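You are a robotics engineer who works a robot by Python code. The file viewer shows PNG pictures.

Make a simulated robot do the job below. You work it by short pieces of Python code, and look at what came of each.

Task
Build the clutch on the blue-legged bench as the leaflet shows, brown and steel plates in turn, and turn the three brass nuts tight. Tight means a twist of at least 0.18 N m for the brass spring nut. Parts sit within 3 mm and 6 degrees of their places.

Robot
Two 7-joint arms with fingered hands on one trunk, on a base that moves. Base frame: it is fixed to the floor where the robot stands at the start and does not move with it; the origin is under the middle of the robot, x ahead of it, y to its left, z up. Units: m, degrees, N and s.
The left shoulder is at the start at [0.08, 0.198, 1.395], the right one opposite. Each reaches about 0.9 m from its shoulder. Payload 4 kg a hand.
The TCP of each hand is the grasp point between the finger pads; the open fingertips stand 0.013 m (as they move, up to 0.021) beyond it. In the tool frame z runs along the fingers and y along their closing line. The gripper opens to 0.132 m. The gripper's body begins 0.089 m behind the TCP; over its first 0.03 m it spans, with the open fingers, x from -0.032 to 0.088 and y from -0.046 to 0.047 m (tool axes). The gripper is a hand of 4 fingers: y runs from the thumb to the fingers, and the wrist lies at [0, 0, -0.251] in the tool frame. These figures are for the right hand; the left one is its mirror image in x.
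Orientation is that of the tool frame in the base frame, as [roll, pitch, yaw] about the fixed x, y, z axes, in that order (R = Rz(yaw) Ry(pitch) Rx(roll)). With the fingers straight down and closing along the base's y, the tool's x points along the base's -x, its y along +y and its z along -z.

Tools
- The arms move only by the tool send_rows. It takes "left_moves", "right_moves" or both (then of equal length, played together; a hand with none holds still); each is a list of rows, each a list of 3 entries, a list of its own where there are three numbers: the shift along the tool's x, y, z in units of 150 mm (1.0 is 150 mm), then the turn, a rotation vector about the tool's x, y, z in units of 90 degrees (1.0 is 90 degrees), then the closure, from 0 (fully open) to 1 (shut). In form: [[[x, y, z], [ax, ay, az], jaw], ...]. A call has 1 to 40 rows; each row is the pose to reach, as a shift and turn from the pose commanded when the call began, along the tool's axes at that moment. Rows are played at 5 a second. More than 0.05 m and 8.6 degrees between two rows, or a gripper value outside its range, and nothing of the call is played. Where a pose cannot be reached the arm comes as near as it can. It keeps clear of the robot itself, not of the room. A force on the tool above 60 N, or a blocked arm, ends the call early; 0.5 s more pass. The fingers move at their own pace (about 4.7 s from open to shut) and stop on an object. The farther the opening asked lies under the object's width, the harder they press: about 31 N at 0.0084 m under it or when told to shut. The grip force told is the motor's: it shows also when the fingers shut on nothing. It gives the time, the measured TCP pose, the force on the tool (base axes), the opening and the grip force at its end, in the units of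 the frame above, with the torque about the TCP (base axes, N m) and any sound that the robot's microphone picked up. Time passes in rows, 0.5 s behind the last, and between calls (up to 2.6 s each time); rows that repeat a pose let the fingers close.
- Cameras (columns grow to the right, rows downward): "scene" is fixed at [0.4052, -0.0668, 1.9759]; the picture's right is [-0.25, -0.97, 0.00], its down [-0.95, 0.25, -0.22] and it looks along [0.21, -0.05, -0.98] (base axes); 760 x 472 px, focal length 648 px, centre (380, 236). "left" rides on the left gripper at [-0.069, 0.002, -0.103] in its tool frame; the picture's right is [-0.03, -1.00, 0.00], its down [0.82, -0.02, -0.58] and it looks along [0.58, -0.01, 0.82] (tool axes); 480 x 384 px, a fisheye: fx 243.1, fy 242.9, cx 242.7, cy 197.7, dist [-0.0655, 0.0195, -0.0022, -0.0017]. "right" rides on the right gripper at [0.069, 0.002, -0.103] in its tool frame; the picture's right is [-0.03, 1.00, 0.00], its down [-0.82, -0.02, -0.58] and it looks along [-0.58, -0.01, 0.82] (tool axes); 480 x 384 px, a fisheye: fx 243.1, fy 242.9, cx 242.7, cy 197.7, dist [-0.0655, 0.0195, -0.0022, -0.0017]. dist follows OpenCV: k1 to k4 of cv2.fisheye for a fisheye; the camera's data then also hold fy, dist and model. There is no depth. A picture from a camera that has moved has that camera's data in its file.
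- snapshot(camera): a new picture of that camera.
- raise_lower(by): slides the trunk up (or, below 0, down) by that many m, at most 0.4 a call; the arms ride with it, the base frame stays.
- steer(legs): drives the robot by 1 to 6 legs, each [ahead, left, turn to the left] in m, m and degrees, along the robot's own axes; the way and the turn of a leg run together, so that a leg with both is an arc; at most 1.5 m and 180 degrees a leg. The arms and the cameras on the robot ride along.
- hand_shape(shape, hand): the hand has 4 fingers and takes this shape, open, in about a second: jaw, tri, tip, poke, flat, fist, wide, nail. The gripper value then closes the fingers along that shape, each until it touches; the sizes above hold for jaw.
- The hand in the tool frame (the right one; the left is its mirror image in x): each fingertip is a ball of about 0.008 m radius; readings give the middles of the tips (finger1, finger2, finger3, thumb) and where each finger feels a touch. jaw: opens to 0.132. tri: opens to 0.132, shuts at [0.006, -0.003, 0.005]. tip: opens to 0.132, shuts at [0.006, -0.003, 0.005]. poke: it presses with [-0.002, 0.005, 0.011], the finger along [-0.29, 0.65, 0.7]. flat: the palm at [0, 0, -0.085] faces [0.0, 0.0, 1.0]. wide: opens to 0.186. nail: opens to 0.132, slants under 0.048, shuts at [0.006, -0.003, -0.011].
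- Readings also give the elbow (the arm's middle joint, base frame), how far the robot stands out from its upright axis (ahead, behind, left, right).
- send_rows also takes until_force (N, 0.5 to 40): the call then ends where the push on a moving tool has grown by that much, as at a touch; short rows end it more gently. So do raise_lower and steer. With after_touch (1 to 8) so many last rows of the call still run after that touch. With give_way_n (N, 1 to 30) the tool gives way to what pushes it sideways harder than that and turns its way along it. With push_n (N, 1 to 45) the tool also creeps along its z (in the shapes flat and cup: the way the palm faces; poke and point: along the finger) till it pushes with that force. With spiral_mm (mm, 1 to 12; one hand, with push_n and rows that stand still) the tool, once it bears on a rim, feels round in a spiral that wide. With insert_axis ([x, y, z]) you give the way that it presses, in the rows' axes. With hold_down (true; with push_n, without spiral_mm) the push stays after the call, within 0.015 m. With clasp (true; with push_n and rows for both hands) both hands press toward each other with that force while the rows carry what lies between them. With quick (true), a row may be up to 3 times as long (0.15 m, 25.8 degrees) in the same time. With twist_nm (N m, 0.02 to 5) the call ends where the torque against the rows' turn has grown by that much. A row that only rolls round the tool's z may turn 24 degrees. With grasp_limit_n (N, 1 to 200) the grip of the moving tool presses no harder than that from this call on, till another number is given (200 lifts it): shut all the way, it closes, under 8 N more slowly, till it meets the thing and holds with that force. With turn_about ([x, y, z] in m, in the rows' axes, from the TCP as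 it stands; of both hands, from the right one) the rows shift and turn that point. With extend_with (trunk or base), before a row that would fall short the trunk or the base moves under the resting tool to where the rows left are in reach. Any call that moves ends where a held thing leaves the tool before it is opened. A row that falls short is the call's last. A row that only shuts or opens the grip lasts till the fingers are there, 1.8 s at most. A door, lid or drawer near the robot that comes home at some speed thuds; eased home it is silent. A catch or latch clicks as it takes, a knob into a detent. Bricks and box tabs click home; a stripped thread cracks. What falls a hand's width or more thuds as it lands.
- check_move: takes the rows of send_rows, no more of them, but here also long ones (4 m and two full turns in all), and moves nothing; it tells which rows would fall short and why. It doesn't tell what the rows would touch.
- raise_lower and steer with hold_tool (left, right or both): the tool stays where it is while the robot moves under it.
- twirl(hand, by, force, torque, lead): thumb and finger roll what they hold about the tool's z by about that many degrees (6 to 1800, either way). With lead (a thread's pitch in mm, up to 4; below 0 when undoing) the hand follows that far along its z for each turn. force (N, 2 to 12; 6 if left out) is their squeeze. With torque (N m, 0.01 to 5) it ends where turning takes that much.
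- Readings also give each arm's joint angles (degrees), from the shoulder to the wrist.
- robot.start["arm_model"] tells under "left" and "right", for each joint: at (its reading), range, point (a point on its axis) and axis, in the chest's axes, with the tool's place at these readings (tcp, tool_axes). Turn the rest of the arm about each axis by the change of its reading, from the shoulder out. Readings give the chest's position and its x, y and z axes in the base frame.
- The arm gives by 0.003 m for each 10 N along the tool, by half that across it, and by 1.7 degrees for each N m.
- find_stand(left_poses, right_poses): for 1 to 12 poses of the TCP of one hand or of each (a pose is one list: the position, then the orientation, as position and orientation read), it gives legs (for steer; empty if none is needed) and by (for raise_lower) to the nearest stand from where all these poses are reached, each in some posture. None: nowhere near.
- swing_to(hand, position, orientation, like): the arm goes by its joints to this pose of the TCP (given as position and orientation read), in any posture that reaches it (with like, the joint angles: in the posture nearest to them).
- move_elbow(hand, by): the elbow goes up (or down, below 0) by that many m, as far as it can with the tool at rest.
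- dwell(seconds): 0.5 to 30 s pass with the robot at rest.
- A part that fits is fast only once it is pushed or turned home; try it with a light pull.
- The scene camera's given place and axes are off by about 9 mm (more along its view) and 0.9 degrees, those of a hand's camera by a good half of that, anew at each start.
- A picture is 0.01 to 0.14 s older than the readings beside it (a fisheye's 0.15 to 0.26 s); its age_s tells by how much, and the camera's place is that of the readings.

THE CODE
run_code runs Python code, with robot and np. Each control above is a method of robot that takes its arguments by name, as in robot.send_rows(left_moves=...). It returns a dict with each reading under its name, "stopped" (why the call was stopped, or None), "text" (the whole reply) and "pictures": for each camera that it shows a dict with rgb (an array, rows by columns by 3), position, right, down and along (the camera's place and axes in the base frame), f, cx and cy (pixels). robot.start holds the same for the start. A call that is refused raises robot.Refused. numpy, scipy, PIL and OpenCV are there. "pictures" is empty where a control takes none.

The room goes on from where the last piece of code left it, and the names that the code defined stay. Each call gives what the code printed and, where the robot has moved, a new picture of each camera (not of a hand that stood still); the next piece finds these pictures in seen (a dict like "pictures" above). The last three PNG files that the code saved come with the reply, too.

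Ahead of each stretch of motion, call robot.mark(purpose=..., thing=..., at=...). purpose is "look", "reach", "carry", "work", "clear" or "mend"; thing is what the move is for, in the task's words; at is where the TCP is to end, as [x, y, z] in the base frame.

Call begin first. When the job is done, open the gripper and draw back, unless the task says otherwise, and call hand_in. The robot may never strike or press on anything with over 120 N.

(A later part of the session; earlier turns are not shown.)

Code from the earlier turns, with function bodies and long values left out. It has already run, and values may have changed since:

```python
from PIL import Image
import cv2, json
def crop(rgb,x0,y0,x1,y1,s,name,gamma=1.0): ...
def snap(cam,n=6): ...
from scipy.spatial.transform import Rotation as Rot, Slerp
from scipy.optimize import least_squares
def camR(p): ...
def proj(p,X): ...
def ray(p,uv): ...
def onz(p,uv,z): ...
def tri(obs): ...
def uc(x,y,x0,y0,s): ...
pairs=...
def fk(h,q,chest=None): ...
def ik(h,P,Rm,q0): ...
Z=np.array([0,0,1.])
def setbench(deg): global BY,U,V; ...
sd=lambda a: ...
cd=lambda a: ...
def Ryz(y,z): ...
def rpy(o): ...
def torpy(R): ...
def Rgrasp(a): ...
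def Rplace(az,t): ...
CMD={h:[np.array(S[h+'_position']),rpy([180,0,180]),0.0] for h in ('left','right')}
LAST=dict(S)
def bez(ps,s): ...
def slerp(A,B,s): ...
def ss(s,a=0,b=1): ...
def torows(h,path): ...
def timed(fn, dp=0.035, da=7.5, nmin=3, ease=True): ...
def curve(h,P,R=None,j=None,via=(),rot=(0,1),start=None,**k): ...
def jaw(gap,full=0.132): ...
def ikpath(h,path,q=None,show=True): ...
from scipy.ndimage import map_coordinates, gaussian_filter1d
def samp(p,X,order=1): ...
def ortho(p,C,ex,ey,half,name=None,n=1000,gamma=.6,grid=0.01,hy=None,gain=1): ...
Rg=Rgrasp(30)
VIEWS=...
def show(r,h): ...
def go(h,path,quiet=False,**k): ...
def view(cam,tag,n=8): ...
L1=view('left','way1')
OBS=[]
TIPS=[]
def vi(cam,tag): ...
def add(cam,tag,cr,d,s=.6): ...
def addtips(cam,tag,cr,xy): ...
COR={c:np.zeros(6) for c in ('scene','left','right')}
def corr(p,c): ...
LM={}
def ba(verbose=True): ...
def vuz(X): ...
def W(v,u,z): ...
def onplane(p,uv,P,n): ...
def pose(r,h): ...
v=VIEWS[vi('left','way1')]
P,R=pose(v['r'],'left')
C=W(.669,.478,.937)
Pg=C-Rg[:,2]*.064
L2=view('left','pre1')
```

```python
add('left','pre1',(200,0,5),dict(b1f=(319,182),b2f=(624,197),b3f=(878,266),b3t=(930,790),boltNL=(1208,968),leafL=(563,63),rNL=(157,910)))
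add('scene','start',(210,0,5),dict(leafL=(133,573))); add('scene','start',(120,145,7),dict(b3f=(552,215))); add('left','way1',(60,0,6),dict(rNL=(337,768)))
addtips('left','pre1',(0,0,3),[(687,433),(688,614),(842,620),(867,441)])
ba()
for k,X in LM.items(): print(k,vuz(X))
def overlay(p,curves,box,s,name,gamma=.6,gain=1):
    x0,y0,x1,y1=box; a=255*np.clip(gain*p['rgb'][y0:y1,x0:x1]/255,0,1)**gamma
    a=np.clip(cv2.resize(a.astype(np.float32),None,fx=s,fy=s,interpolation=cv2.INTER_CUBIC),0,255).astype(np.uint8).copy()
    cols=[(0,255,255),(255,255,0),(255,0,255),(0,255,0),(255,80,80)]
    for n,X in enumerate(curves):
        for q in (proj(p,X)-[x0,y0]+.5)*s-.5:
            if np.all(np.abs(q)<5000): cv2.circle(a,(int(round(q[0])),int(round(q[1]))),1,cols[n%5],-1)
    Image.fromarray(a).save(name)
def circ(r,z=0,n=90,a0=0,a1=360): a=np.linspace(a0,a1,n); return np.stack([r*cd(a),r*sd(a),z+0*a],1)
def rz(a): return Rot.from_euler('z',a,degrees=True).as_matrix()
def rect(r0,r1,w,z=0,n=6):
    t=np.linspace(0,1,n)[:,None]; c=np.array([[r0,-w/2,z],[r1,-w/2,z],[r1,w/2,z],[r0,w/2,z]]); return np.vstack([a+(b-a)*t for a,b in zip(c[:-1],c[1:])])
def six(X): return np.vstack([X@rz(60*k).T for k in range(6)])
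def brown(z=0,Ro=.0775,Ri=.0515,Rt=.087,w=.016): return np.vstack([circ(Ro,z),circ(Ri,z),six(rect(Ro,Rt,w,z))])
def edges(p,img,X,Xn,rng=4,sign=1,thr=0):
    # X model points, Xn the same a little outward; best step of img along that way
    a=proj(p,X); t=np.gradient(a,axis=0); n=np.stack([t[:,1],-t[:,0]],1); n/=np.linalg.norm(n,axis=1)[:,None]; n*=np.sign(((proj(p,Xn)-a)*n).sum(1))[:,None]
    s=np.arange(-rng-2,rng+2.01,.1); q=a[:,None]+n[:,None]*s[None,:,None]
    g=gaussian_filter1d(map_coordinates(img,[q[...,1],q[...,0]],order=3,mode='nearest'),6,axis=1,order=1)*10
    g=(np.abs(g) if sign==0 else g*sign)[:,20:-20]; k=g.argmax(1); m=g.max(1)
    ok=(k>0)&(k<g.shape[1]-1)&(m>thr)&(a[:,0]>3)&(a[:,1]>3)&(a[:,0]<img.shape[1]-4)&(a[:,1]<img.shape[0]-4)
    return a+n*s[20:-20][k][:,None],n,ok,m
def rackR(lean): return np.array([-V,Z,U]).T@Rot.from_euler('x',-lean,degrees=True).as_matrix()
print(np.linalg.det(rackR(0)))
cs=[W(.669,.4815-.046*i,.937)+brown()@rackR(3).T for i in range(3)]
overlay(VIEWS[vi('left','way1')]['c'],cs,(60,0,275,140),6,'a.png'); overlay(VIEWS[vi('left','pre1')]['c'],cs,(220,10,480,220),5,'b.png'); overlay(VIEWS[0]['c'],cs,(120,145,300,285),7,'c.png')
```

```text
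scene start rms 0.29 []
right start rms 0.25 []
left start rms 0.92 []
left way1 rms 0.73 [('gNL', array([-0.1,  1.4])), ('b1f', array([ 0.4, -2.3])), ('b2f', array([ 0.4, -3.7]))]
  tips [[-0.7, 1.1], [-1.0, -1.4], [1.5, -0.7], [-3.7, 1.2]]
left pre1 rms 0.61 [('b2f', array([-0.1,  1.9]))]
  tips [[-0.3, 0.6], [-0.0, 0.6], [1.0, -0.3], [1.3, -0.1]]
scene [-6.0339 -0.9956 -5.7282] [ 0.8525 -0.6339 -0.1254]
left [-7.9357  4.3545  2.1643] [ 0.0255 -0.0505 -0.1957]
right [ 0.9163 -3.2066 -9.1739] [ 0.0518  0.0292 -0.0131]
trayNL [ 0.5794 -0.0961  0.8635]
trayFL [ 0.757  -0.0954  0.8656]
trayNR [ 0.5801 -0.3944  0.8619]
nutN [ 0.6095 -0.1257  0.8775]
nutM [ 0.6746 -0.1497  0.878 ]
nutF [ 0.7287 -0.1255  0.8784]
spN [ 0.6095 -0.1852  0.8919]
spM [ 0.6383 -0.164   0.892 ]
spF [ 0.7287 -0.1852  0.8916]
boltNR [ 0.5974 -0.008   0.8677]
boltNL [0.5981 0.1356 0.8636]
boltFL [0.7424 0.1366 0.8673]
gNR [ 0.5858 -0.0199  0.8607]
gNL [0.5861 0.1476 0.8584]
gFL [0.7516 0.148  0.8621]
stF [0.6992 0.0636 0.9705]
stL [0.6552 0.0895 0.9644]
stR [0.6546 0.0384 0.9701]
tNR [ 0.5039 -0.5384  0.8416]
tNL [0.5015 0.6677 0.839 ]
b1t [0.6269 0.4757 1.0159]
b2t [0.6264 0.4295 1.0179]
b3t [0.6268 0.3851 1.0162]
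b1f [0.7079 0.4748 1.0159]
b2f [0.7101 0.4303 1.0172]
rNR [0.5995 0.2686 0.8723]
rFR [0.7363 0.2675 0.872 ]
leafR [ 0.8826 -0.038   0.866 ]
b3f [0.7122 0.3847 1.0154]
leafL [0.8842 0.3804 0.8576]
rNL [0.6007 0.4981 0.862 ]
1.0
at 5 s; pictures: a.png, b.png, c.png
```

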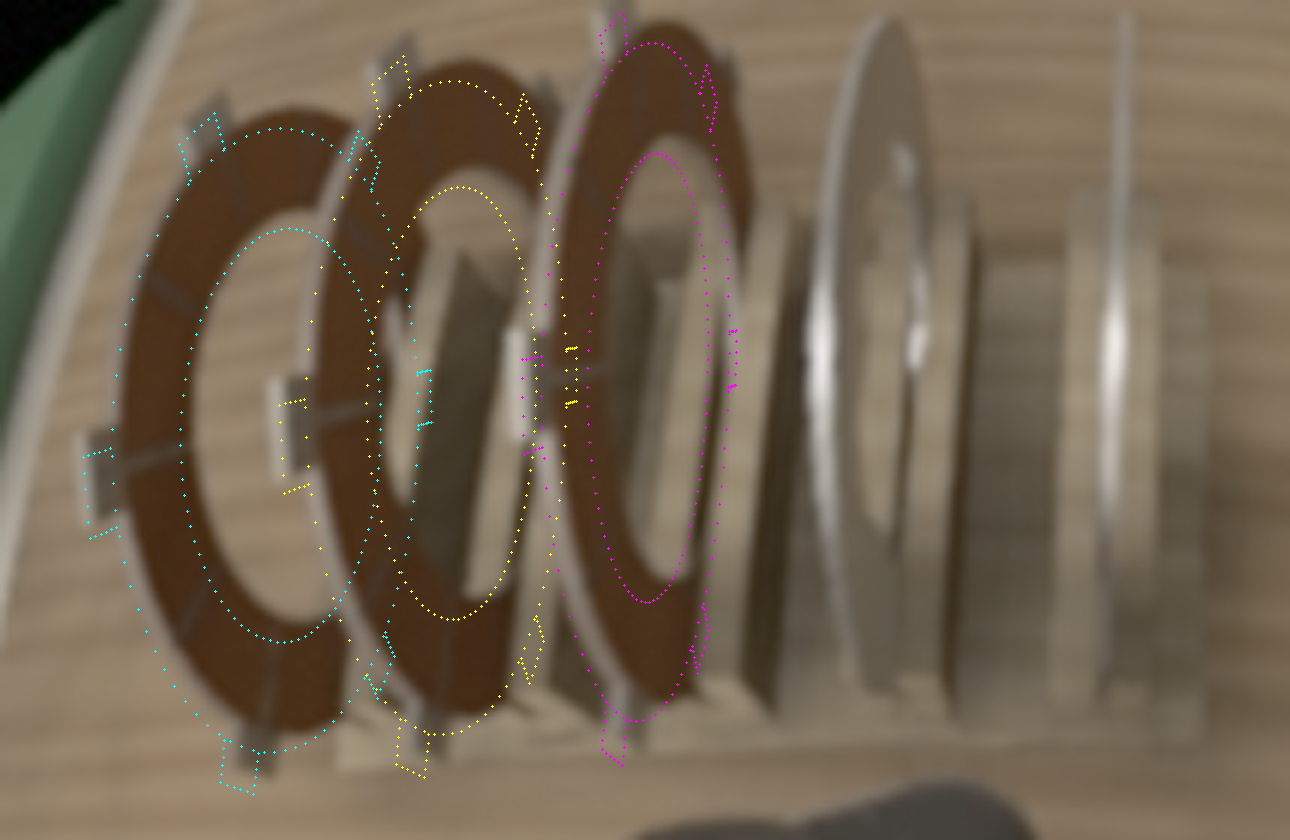

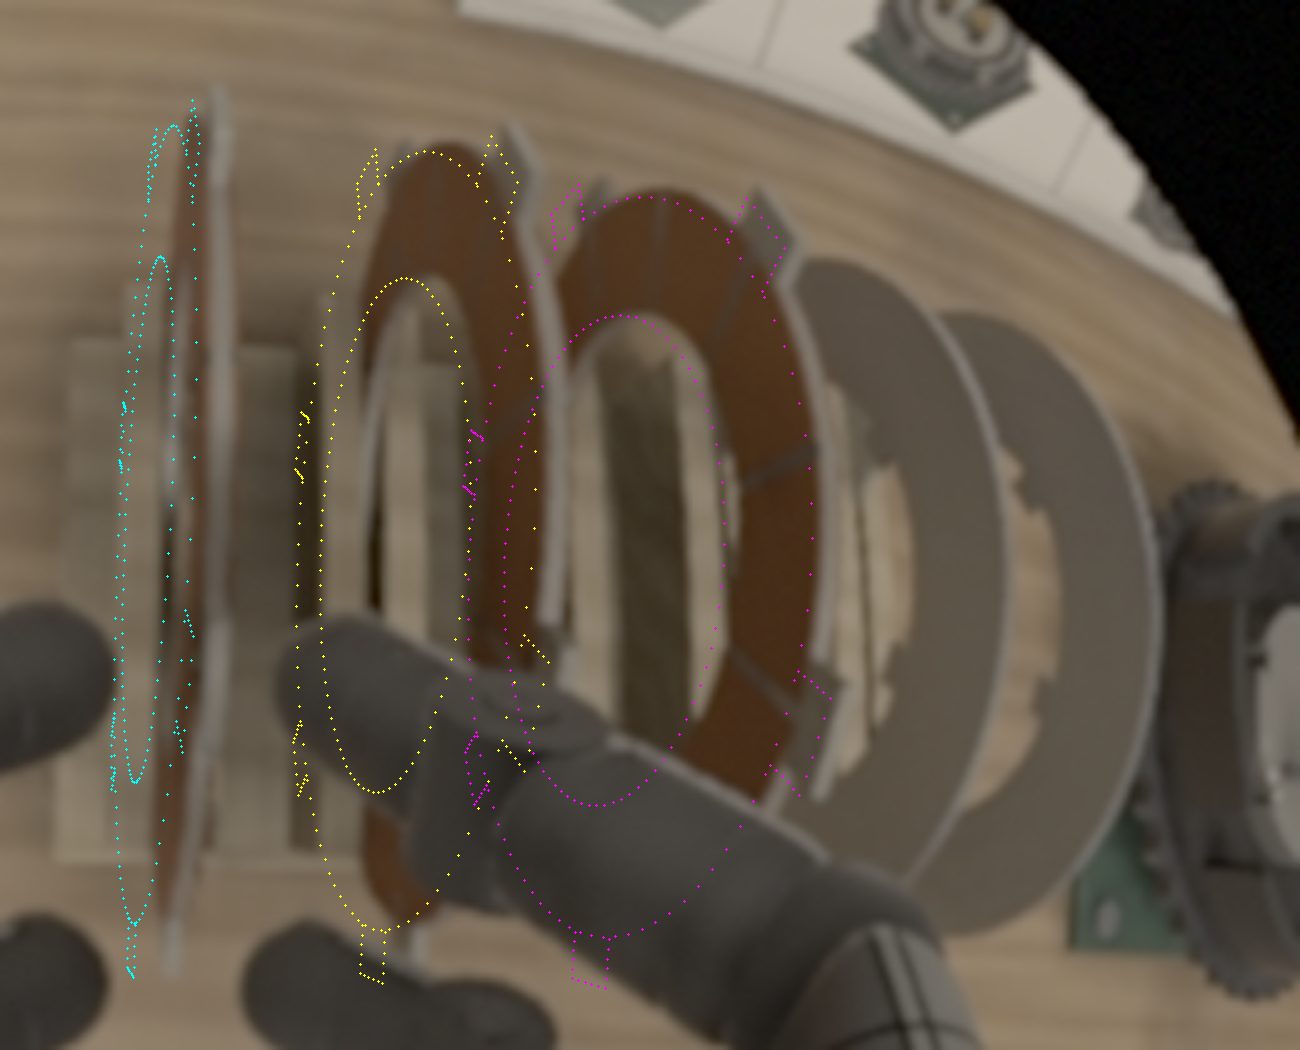

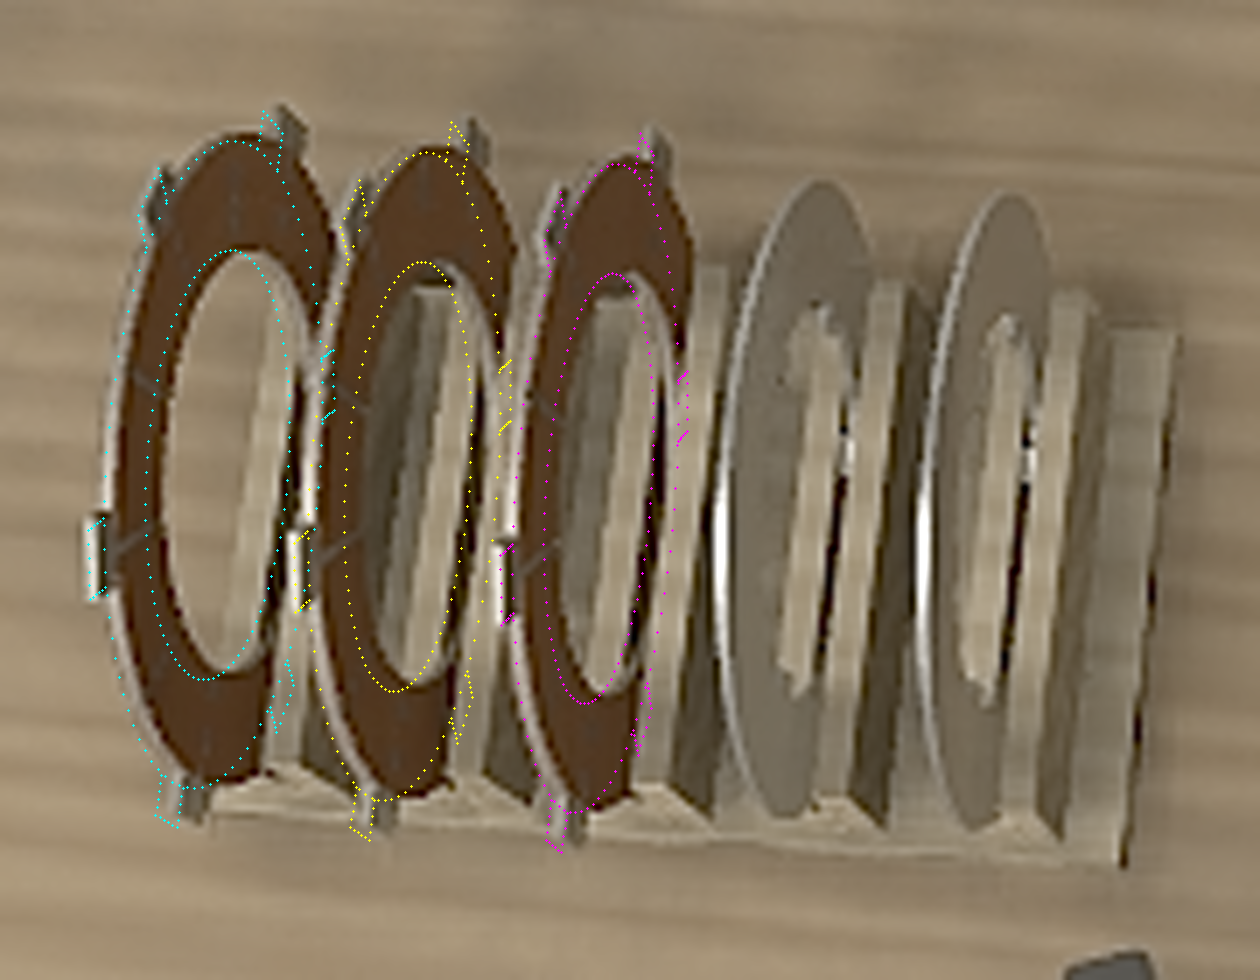

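```python
PAR={}; PRI={}; ED=[]
def par(**k):
    for n,(v,s) in k.items(): PAR[n]=v; PRI[n]=(v,s)
def addedge(i,fn,fo,sign=1,rng=4,thr=2,name='',s=.5,ch=None):
    ED.append(dict(i=i,fn=fn,fo=fo,sign=sign,rng=rng,thr=thr,name=name,s=s,ch=ch))
def cam_of(i):
    v=VIEWS[i]
    if 'c' not in v: v['c']=corr(v['p'],COR[v['cam']])
    return v['c']
def detect(E=None,rng=None):
    for e in (ED if E is None else E):
        p=cam_of(e['i']); img=p['rgb'].mean(2) if e['ch'] is None else p['rgb']@np.array(e['ch'])
        e['uv'],e['n'],e['ok'],e['m']=edges(p,img,e['fn'](PAR),e['fo'](PAR),rng or e['rng'],e['sign'],e['thr'])
def ba2(verbose=True):
    names=[k for k in dict.fromkeys(o[1] for o in OBS) if sum(o[1]==k for o in OBS)>1]; vs=sorted({o[0] for o in OBS}|{t[0] for t in TIPS}|{e['i'] for e in ED}); cams=list(COR); pn=list(PAR)
    X0=[LM[k] if k in LM else tri([(cam_of(o[0]),o[2]) for o in OBS if o[1]==k])[0] for k in names]
    x0=np.r_[np.ravel([COR[c] for c in cams]),np.ravel([VIEWS[i].get('d',np.zeros(6)) for i in vs]),np.ravel(X0),[PAR[k] for k in pn]]
    pri=np.array([[.006,.006,.009,.009,.009,.009],[.004,.004,.005,.005,.005,.005],[.004,.004,.005,.005,.005,.005]]); pv=np.array([.0005]*3+[.0012]*3)
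    G={i:[o for o in OBS if o[0]==i and o[1] in names] for i in vs}; n1=18+6*len(vs); n2=n1+3*len(names); pm=np.array([PRI[k] for k in pn])
    cache={}
    def f(x,rep=False):
        c=x[:18].reshape(3,6); d=x[18:n1].reshape(-1,6); X=x[n1:n2].reshape(-1,3); Q=dict(zip(pn,x[n2:])); res=[(c/pri).ravel(),(d/pv).ravel(),(x[n2:]-pm[:,0])/pm[:,1]]
        key=x[n2:].tobytes()
        if cache.get('k')!=key: cache['k']=key; cache['X']=[e['fn'](Q)[e['ok']] for e in ED]
        for n,i in enumerate(vs):
            v=VIEWS[i]; p=corr(v['p'],c[cams.index(v['cam'])]+(d[n] if v['cam']!='scene' else 0))
            if rep: v['c']=p; v['d']=d[n]
            if rep and verbose: print(v['cam'],v['tag'],'d',(d[n]*1000).round(1))
            if G[i]:
                e=proj(p,X[[names.index(o[1]) for o in G[i]]])-[o[2] for o in G[i]]; res.append((e/np.array([o[3] for o in G[i]])[:,None]).ravel())
                if rep and verbose: print('  lm rms',np.sqrt((e**2).mean()).round(2),[(o[1],k.round(1)) for o,k in zip(G[i],e) if np.abs(k).max()>1.2])
            T=[t for t in TIPS if t[0]==i]
            if T:
                P_,R_=pose(v['r'],v['cam']); e=proj(p,P_+np.array([t[1] for t in T])@R_.T)-[t[2] for t in T]; res.append(e.ravel()/1.3)
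                if rep and verbose: print('  tips',e.round(1).tolist())
            for g,Xe in zip(ED,cache['X']):
                if g['i']==i and len(Xe):
                    e=((proj(p,Xe)-g['uv'][g['ok']])*g['n'][g['ok']]).sum(1); res.append(e/g['s'])
                    if rep and verbose: print('  edge',g['name'],len(e),'med',np.median(e).round(2),'mad',np.median(np.abs(e)).round(2))
        return np.concatenate(res)
    r=least_squares(f,x0,x_scale='jac',loss='soft_l1',f_scale=1.5,max_nfev=25); f(r.x,True)
    for i,c in enumerate(cams): COR[c]=r.x[6*i:6*i+6]; verbose and print(c,COR[c][:3]*1000,np.degrees(COR[c][3:]))
    for k,X in zip(names,r.x[n1:n2].reshape(-1,3)): LM[k]=X
    PAR.update(zip(pn,r.x[n2:])); verbose and print({k:round(float(v),4) for k,v in PAR.items()})
OBS[:]=[o for o in OBS if o[1] not in ('b1f','b2f','b3f','tNL','tNR','stL')]
par(rv=(.671,.01),ru=(.475,.01),rz=(.94,.01),pitch=(.045,.002),ryaw=(0,2),Ro=(.077,.003),Ri=(.0515,.003),tb=(.0035,.001),l0=(0,2),l1=(0,2),l2=(0,2))
def rackplate(Q,k,X):
    Rr=rz(Q['ryaw']); return W(Q['rv'],Q['ru'],Q['rz'])-Rr@U*Q['pitch']*k+X@(Rr@rackR(Q.get('l%d'%k,0))).T
for i,side,ks,a0,a1 in ((0,-1,(0,1,2),-10,190),(vi('left','way1'),-1,(0,1,2),0,165),(vi('left','pre1'),1,(1,2),70,175)):
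    for k in ks:
        for rn,sg in (('Ro',1),('Ri',-1)):
            addedge(i,lambda Q,k=k,rn=rn,side=side,a0=a0,a1=a1:rackplate(Q,k,circ(Q[rn],side*Q['tb']/2,30,a0,a1)),lambda Q,k=k,rn=rn,side=side,a0=a0,a1=a1:rackplate(Q,k,circ(Q[rn]+.001,side*Q['tb']/2,30,a0,a1)),sg,name='b%d%s'%(k+1,rn))
detect(rng=3); ba2(False); detect(rng=2); ba2()
for k,X in LM.items(): print(k,vuz(X))
cs=[rackplate(PAR,i,brown(0,PAR['Ro'],PAR['Ri'])) for i in range(5)]
overlay(VIEWS[vi('left','way1')]['c'],cs,(60,0,275,140),6,'a.png'); overlay(VIEWS[vi('left','pre1')]['c'],cs,(220,10,480,220),5,'b.png')
```

```text
scene start d [-0.  0. -0.  0. -0. -0.]
  lm rms 0.2 []
  edge b1Ro 27 med -0.06 mad 0.11
  edge b1Ri 30 med 0.07 mad 0.12
  edge b2Ro 26 med -0.07 mad 0.1
  edge b2Ri 27 med 0.16 mad 0.22
  edge b3Ro 27 med -0.06 mad 0.14
  edge b3Ri 27 med 0.06 mad 0.16
right start d [ 0.  -0.  -0.1  0.   0.   0. ]
  lm rms 0.22 []
left start d [-0.2 -0.2 -0.1  0.2 -0.1 -0.3]
  lm rms 0.72 []
left way1 d [-0.3 -0.1  0.4 -0.1  0.2  0.3]
  lm rms 0.34 []
  tips [[-0.7, 0.6], [-1.1, -1.7], [1.4, -0.9], [-3.5, 1.0]]
  edge b1Ro 30 med 0.2 mad 0.21
  edge b1Ri 30 med -0.18 mad 0.19
  edge b2Ro 30 med 0.09 mad 0.12
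  edge b2Ri 22 med -0.18 mad 0.4
  edge b3Ro 25 med 0.02 mad 0.11
  edge b3Ri 25 med -0.07 mad 0.17
left pre1 d [ 0.4  0.3 -0.3 -0.2 -0.1 -0.3]
  lm rms 0.29 []
  tips [[-0.1, 0.7], [-0.0, 0.5], [0.8, -0.3], [1.3, 0.2]]
  edge b2Ro 27 med 0.01 mad 0.12
  edge b2Ri 23 med 0.12 mad 0.18
  edge b3Ro 30 med 0.01 mad 0.1
  edge b3Ri 25 med -0.14 mad 0.25
scene [-10.4353  -2.4348  -2.4302] [ 0.7891 -0.4298 -0.1195]
left [-8.0968  3.9871  2.0642] [-0.166   0.0264 -0.3302]
right [ 1.9238 -2.4951 -9.3035] [0.0443 0.0277 0.0161]
{'rv': 0.6695, 'ru': 0.4747, 'rz': 0.9409, 'pitch': 0.0452, 'ryaw': 0.158, 'Ro': 0.0775, 'Ri': 0.0503, 'tb': 0.003, 'l0': 0.0805, 'l1': -0.0552, 'l2': -0.1713}
trayNL [ 0.5794 -0.0951  0.8645]
trayFL [ 0.7567 -0.0945  0.8663]
trayNR [ 0.5802 -0.3932  0.8624]
nutN [ 0.6095 -0.1247  0.8784]
nutM [ 0.6744 -0.1486  0.8788]
nutF [ 0.7285 -0.1245  0.8791]
spN [ 0.6096 -0.184   0.8926]
spM [ 0.6383 -0.1629  0.8928]
spF [ 0.7285 -0.1841  0.8922]
boltNR [ 0.5975 -0.0072  0.8686]
boltNL [0.598  0.1358 0.864 ]
boltFL [0.7424 0.1367 0.8664]
gNR [ 0.586  -0.0191  0.8615]
gNL [0.586  0.1478 0.8592]
gFL [0.7517 0.1481 0.8611]
stF [0.6991 0.0643 0.9704]
stL [0.6552 0.0895 0.9644]
stR [0.6545 0.0392 0.9705]
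tNR [ 0.5039 -0.5384  0.8416]
tNL [0.5015 0.6677 0.839 ]
b1t [0.6266 0.4755 1.0148]
b2t [0.6267 0.4302 1.0156]
b3t [0.6268 0.3849 1.0159]
b1f [0.7079 0.4748 1.0159]
b2f [0.7101 0.4303 1.0172]
rNR [0.5994 0.2685 0.8713]
rFR [0.737  0.2675 0.8687]
leafR [ 0.8826 -0.0377  0.8649]
b3f [0.7122 0.3847 1.0154]
leafL [0.8849 0.3803 0.8553]
rNL [0.5998 0.4982 0.8602]
at 5 s; pictures: a.png, b.png
```

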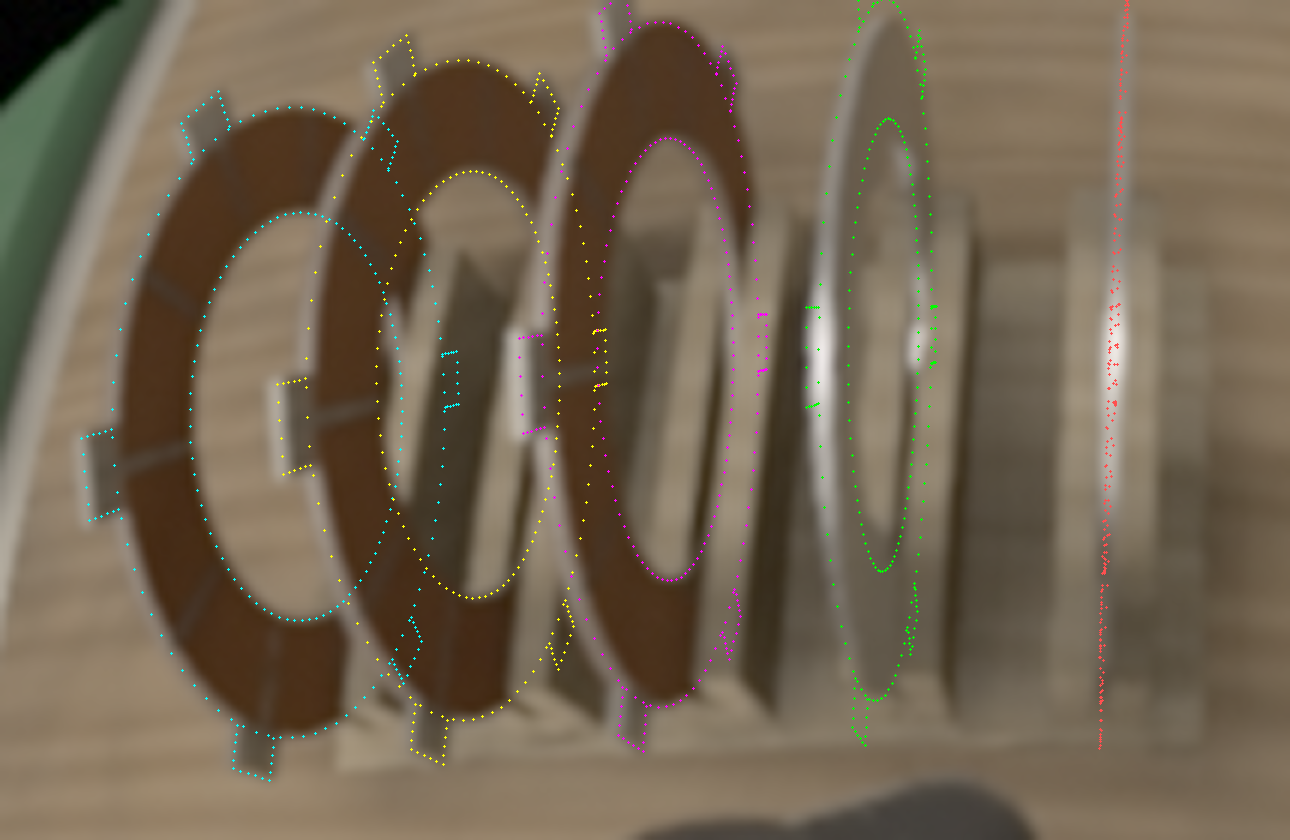

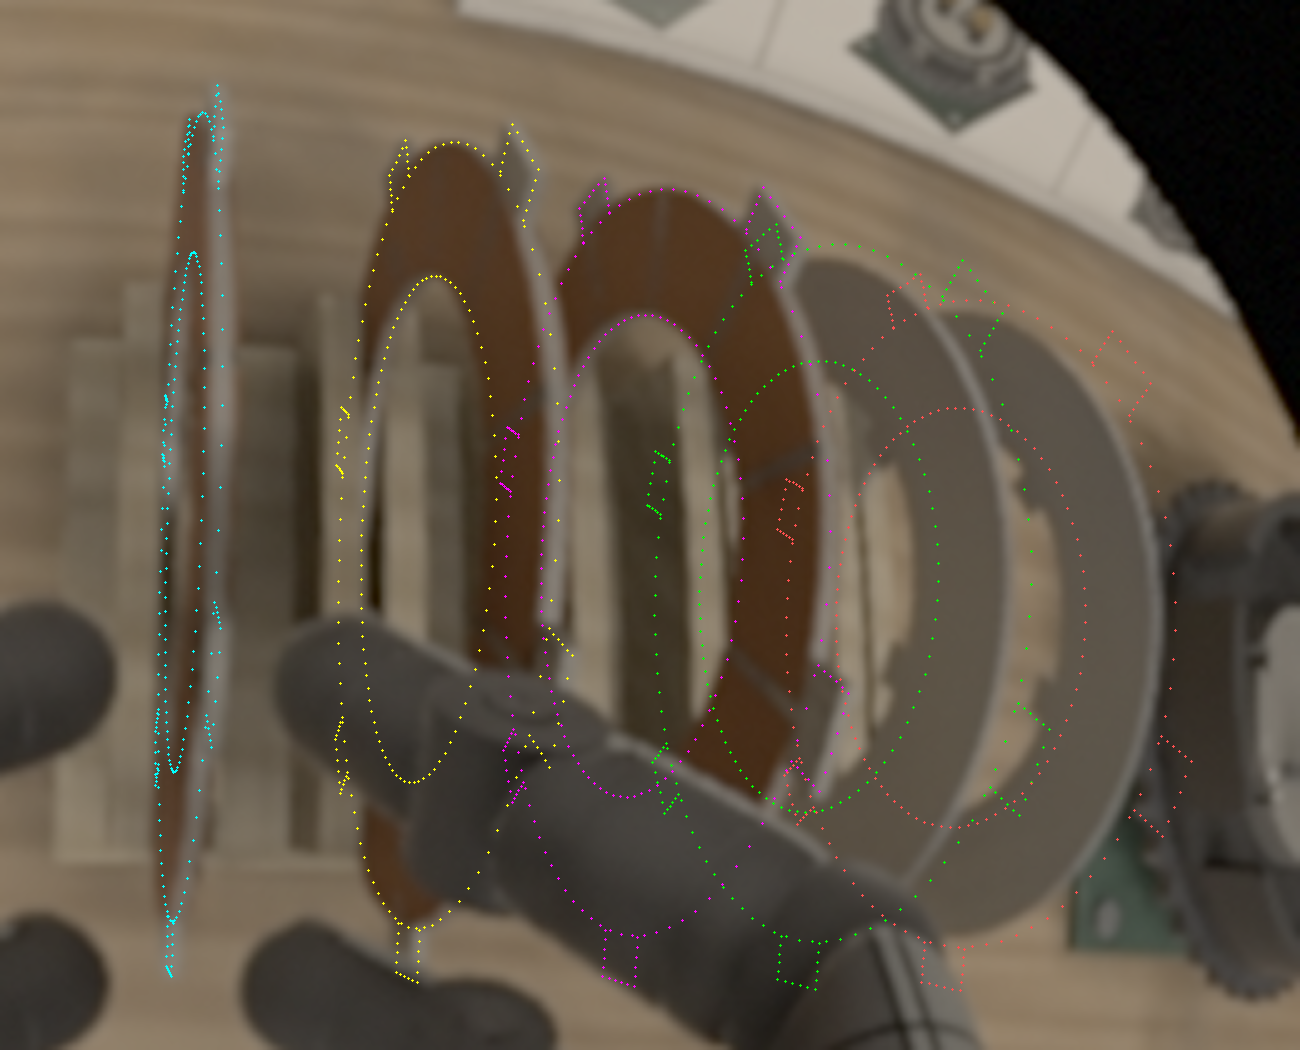

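```python
def sync(h,rot=True):
    P,R=pose(LAST,h); CMD[h][0]=P
    if rot: CMD[h][1]=R
def hold(path,j=None,n=1): p,R,j0=path[-1]; return [(p,R,j0 if j is None else j)]*n
sync('left')
Rg=rz(PAR['ryaw'])@Rgrasp(30); C=rackplate(PAR,0,np.zeros(3)); Pg=C-Rg[:,2]*.062
robot.mark(purpose='reach',thing='first brown plate',at=Pg.tolist())
pa=curve('left',Pg,Rg,via=[C-Rg[:,2]*.11],dp=.018); pa+=hold(pa,1.0,2)
r=go('left',pa)
```

```text
t 6.6 stopped: None | pos [0.7469 0.2562 1.008 ] err mm [-7.5  3.5 13.4] rot err [ 0.34  0.2  -0.11]
  F [-0.6, 0.8, -0.4] T [-0.01, -0.01, 0.0] gap 0.0152 grip 0.1 q [9.9, 35.5, 15.4, 55.4, 164.7, 95.4, -146.1] chest z 1.3929
  tips [[-0.0179, 0.0152, 0.0046], [0.0183, 0.015, 0.0048], [0.0181, -0.0143, 0.0046], [-0.018, -0.0146, 0.0048]]
   {'left hand out of reach, approached as far as the arm can': 'row 4 (row 4: joint 5 at its end (1 is at the shoulder); short by 0.004 m and 0.0 degrees)', "left joints allow a turn about the tool's z of": [20.0, -310.0]}
at 7 s; pictures: scene, left
```

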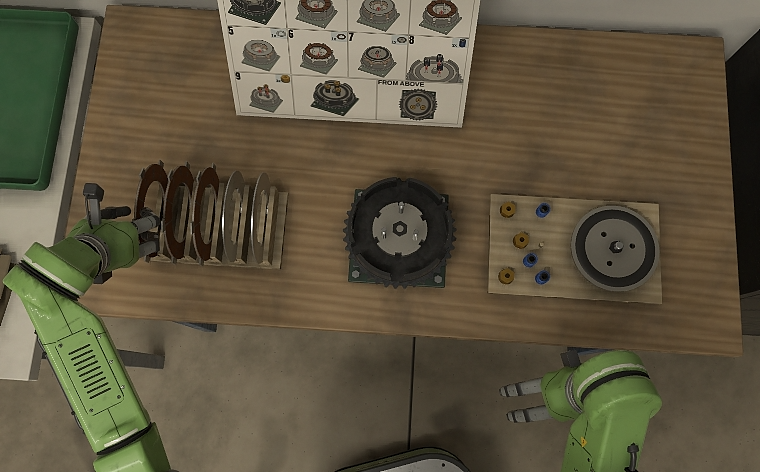

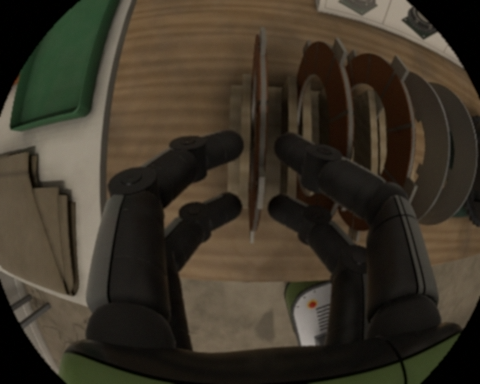

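```python
sync('left')
def rx(a): return Rot.from_euler('x',a,degrees=True).as_matrix()
def ry(a): return Rot.from_euler('y',a,degrees=True).as_matrix()
def chk(h,path): 
    r=robot.check_move(**{h+'_moves':torows(h,path)}); print(r['text'].split('\n')[0]); return r
for a in (0,-2,-4,-6):
    R=Rg@rx(a); P=C-Rg[:,2]*.057-R[:,2]*.005
    pa=curve('left',P,R,dp=.018); pa+=curve('left',P+Z*.07,R,start=pa[-1],dp=.02)
    print(a,vuz(R[:,2])); r=chk('left',pa); ikpath('left',pa[:3])
print(robot.check_move(left_moves=[[[0,0,0],[0,0,0],jaw(.014)]])['text']); P,R=pose(LAST,'left'); print(P+np.array(LAST['left_fingertips'])@R.T)
```

```text
0 [ 0.5     0.0014 -0.866 ]
left hand would fall short: row 2, 3, 4 (row 2: joint 5 at its end (1 is at the shoulder); short by 0.009 m and 0.0 degrees; another posture of the arm reaches the last pose; with extend_with the robot looks for a place from which the rows are in reach)
0 [  10.   49.  -12.   70.  164.   96. -146.] 2.4 elbow [0.3312 0.2404 1.1712] wrist [0.6297 0.2912 1.2239]
1 [   9.   49.  -12.   69.  164.   94. -145.] 6.5 elbow [0.3327 0.2383 1.1725] wrist [0.6326 0.2864 1.2186]
2 [   9.   49.  -12.   68.  164.   94. -144.] 8.1 elbow [0.3333 0.2375 1.173 ] wrist [0.6337 0.2847 1.2166]
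-2 [ 0.4996  0.0363 -0.8655]
every row is in reach
2 [   9.   48.  -12.   68.  164.   92. -143.] 1.0 elbow [0.3312 0.236  1.1704] wrist [0.632  0.282  1.2126]
-4 [ 0.4986  0.0711 -0.8639]
every row is in reach
2 [   8.   41.    1.   62.  163.   90. -141.] 0.0 elbow [0.3281 0.2322 1.1699] wrist [0.6296 0.2743 1.2117]
-6 [ 0.497   0.1059 -0.8613]
every row is in reach
2 [   7.   37.   10.   58.  161.   89. -140.] 0.0 elbow [0.3249 0.2281 1.1713] wrist [0.6272 0.2657 1.211 ]
every row is in reach
left fingertips at the last pose, as now bent (base frame): [[0.768, 0.264, 1.014], [0.739, 0.273, 0.996], [0.73, 0.245, 0.996], [0.759, 0.235, 1.014]]
[[0.7686 0.2651 1.0129]
 [0.7387 0.2747 0.9948]
 [0.7297 0.2468 0.995 ]
 [0.7595 0.2367 1.0127]]
at 7 s; pictures: scene
```

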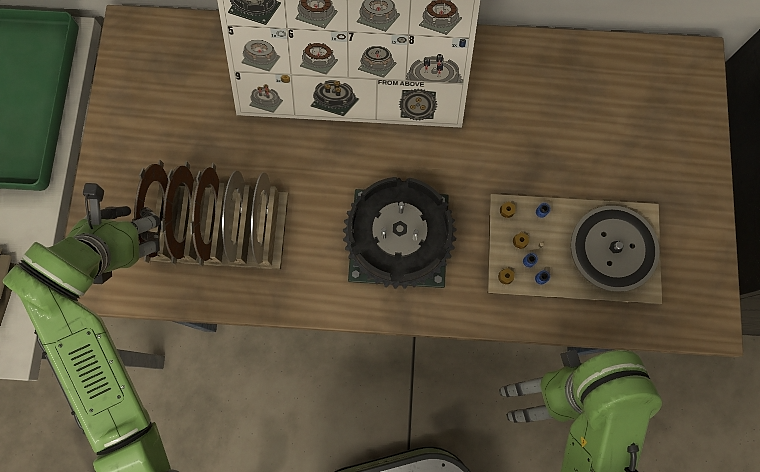

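```python
R=Rg@rx(-4); P=C-Rg[:,2]*.057-R[:,2]*.005
pa=curve('left',P,R,dp=.018); pa+=hold(pa,1.0,2)
r=go('left',pa); print(r['text'])
L3=view('left','grip1'); crop(L3['rgb'],160,20,380,260,4.5,'a.png',.6)
```

```text
t 8.1 stopped: None | pos [0.7536 0.2519 0.9949] err mm [-0.7 -0.5  0.3] rot err [-0.39 -0.08 -0.06]
  F [1.0, 0.2, 1.2] T [-0.02, 0.0, 0.01] gap 0.0021 grip 31.1 q [8.0, 35.2, 13.9, 55.2, 163.2, 89.7, -141.4] chest z 1.3929
  tips [[-0.0174, 0.006, 0.0059], [0.0181, 0.0068, 0.0044], [0.0177, -0.0081, 0.0042], [-0.0184, -0.0073, 0.0041]]
   {'left_mean force': [0.45, -0.42, 1.11], 'left_touch': [[-0.0175, 0.0026, 0.0034], [0.0184, 0.0022, 0.0042], [0.0182, -0.0015, 0.0036], [-0.0177, -0.0019, 0.0035]], 'right_mean force': [0.05, 0.01, 0.14], "left joints allow a turn about the tool's z of": [30.0, -310.0]}
time_s: 8.1
left_position: [0.7536, 0.2519, 0.9949]
left_orientation: [176.4, 30.2, 162.2]
left_ft_force: [1.0, 0.2, 1.2]
left_mean force: [0.45, -0.42, 1.11]
left_ft_torque: [-0.02, 0.0, 0.01]
left_finger_gap: 0.0021
left_gripper_force: 31.1
left_shape: jaw
left_fingertips: [[-0.0174, 0.006, 0.0059], [0.0181, 0.0068, 0.0044], [0.0177, -0.0081, 0.0042], [-0.0184, -0.0073, 0.0041]]
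left_touch: [[-0.0175, 0.0026, 0.0034], [0.0184, 0.0022, 0.0042], [0.0182, -0.0015, 0.0036], [-0.0177, -0.0019, 0.0035]]
left_joint angles: [8.0, 35.2, 13.9, 55.2, 163.2, 89.7, -141.4]
left_elbow: [0.3279, 0.2318, 1.1763]
right_position: [0.3436, -0.3038, 0.9869]
right_orientation: [-180.0, -0.1, -180.0]
right_ft_force: [-0.1, -0.3, -0.8]
right_mean force: [0.05, 0.01, 0.14]
right_ft_torque: [-0.02, -0.02, 0.0]
right_finger_gap: 0.1319
right_gripper_force: 0.1
right_shape: jaw
right_fingertips: [[0.0185, 0.0736, 0.0055], [-0.0184, 0.0737, 0.0054], [-0.0188, -0.0742, 0.005], [0.0174, -0.0731, 0.005]]
right_joint angles: [22.4, -41.7, 67.7, 91.2, 109.2, 160.3, -3.3]
right_elbow: [0.0753, -0.195, 1.1287]
left joints allow a turn about the tool's z of: [30.0, -310.0]
trunk travel left (down, up): [-0.802, 0.038]
robot x, y, heading: [0.0002, 0.0029, -0.1]
stands out: [0.786, 0.275, 0.333, 0.388]
chest position: [0.0046, -0.0005, 1.3929]
chest axes: [[1.0, -0.0001, -0.0023], [0.0001, 1.0, 0.0001], [0.0023, -0.0001, 1.0]]
at 8 s; pictures: scene, left, a.png
```

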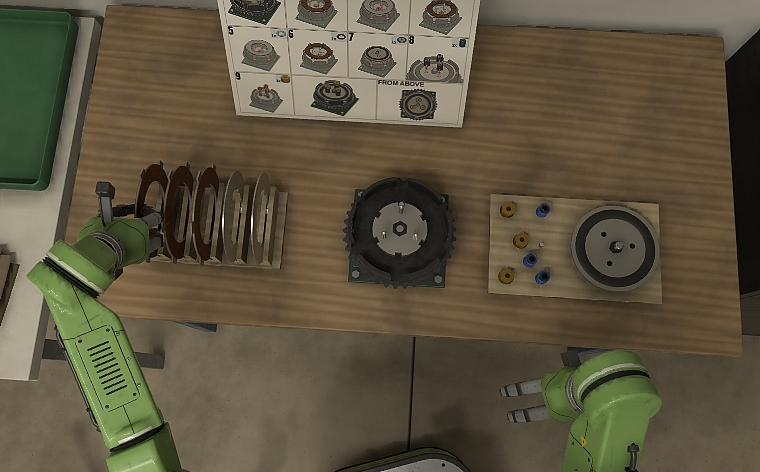

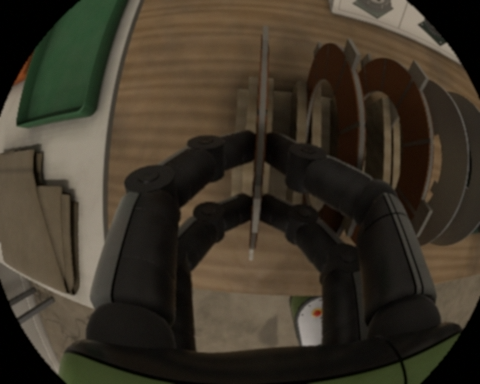

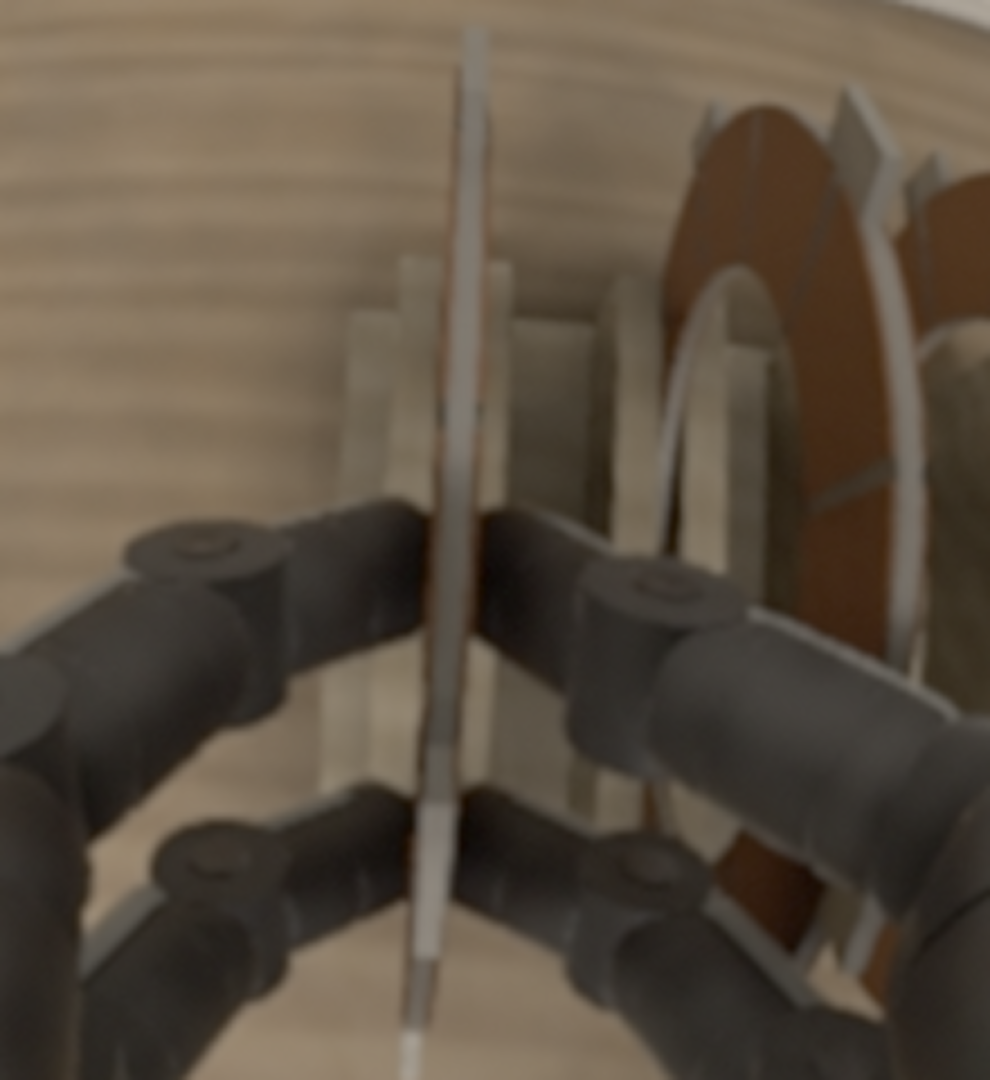

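```python
par(bv=(.6695,.005),bu=(.064,.005),byaw=(0,2),zw=(.935,.01),zh=(.915,.01),zf=(.897,.01),Rw=(.079,.003),Rwo=(.087,.003),Rh=(.0465,.002),zs=(.972,.005),Rs=(.030,.001))
def bask(Q,X): return W(Q['bv'],Q['bu'],0)+X@rz(BY+Q['byaw']).T
def arcs(r,z,ks=range(6),m=9,n=10): return np.vstack([circ(r,z,n,60*k+m,60*k+60-m) for k in ks])
def baskcurves(Q,sw=.020):
    m=np.degrees(sw/2/Q['Rw']); mo=np.degrees(sw/2/Q['Rwo'])
    st=np.vstack([(circ(.004,z,12)+[Q['Rs'],0,0])@rz(120*k).T for k in range(3) for z in (Q['zh'],Q['zs'])])
    return [bask(Q,X) for X in (np.vstack([arcs(Q['Rw'],Q['zw'],m=m,n=14),arcs(Q['Rwo'],Q['zw'],m=mo,n=14)]),arcs(Q['Rw'],Q['zf'],m=m,n=14),np.vstack([arcs(Q['Rh'],Q['zh'],m=7),six(rect(Q['Rh'],Q['Rh']-.006,.011,Q['zh'],4))]),st)]
overlay(cam_of(0),baskcurves(PAR),(335,168,465,298),8,'a.png',.7,2); overlay(cam_of(vi('left','way1')),baskcurves(PAR),(325,30,455,160),8,'b.png',.7,2); overlay(cam_of(1),baskcurves(PAR),(265,250,365,355),9,'c.png',.7,2)
i=vi('left','grip1'); P,R=pose(VIEWS[i]['r'],'left')
for nm,uv,x in (('f1',(205,545),-.0265),('th',(662,585),-.0265),('f2',(218,860),.0095),('f3',(636,872),.0095)):
    print(nm,R.T@(onplane(cam_of(i),uc(*uv,160,20,4.5),P+R[:,0]*x,R[:,0])-P))
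```

```text
f1 [-0.0265  0.0236 -0.0089]
th [-0.0265 -0.0185 -0.0145]
f2 [ 0.0095  0.0238 -0.0107]
f3 [ 0.0095 -0.0225 -0.0113]
at 8 s; pictures: a.png, b.png, c.png
```

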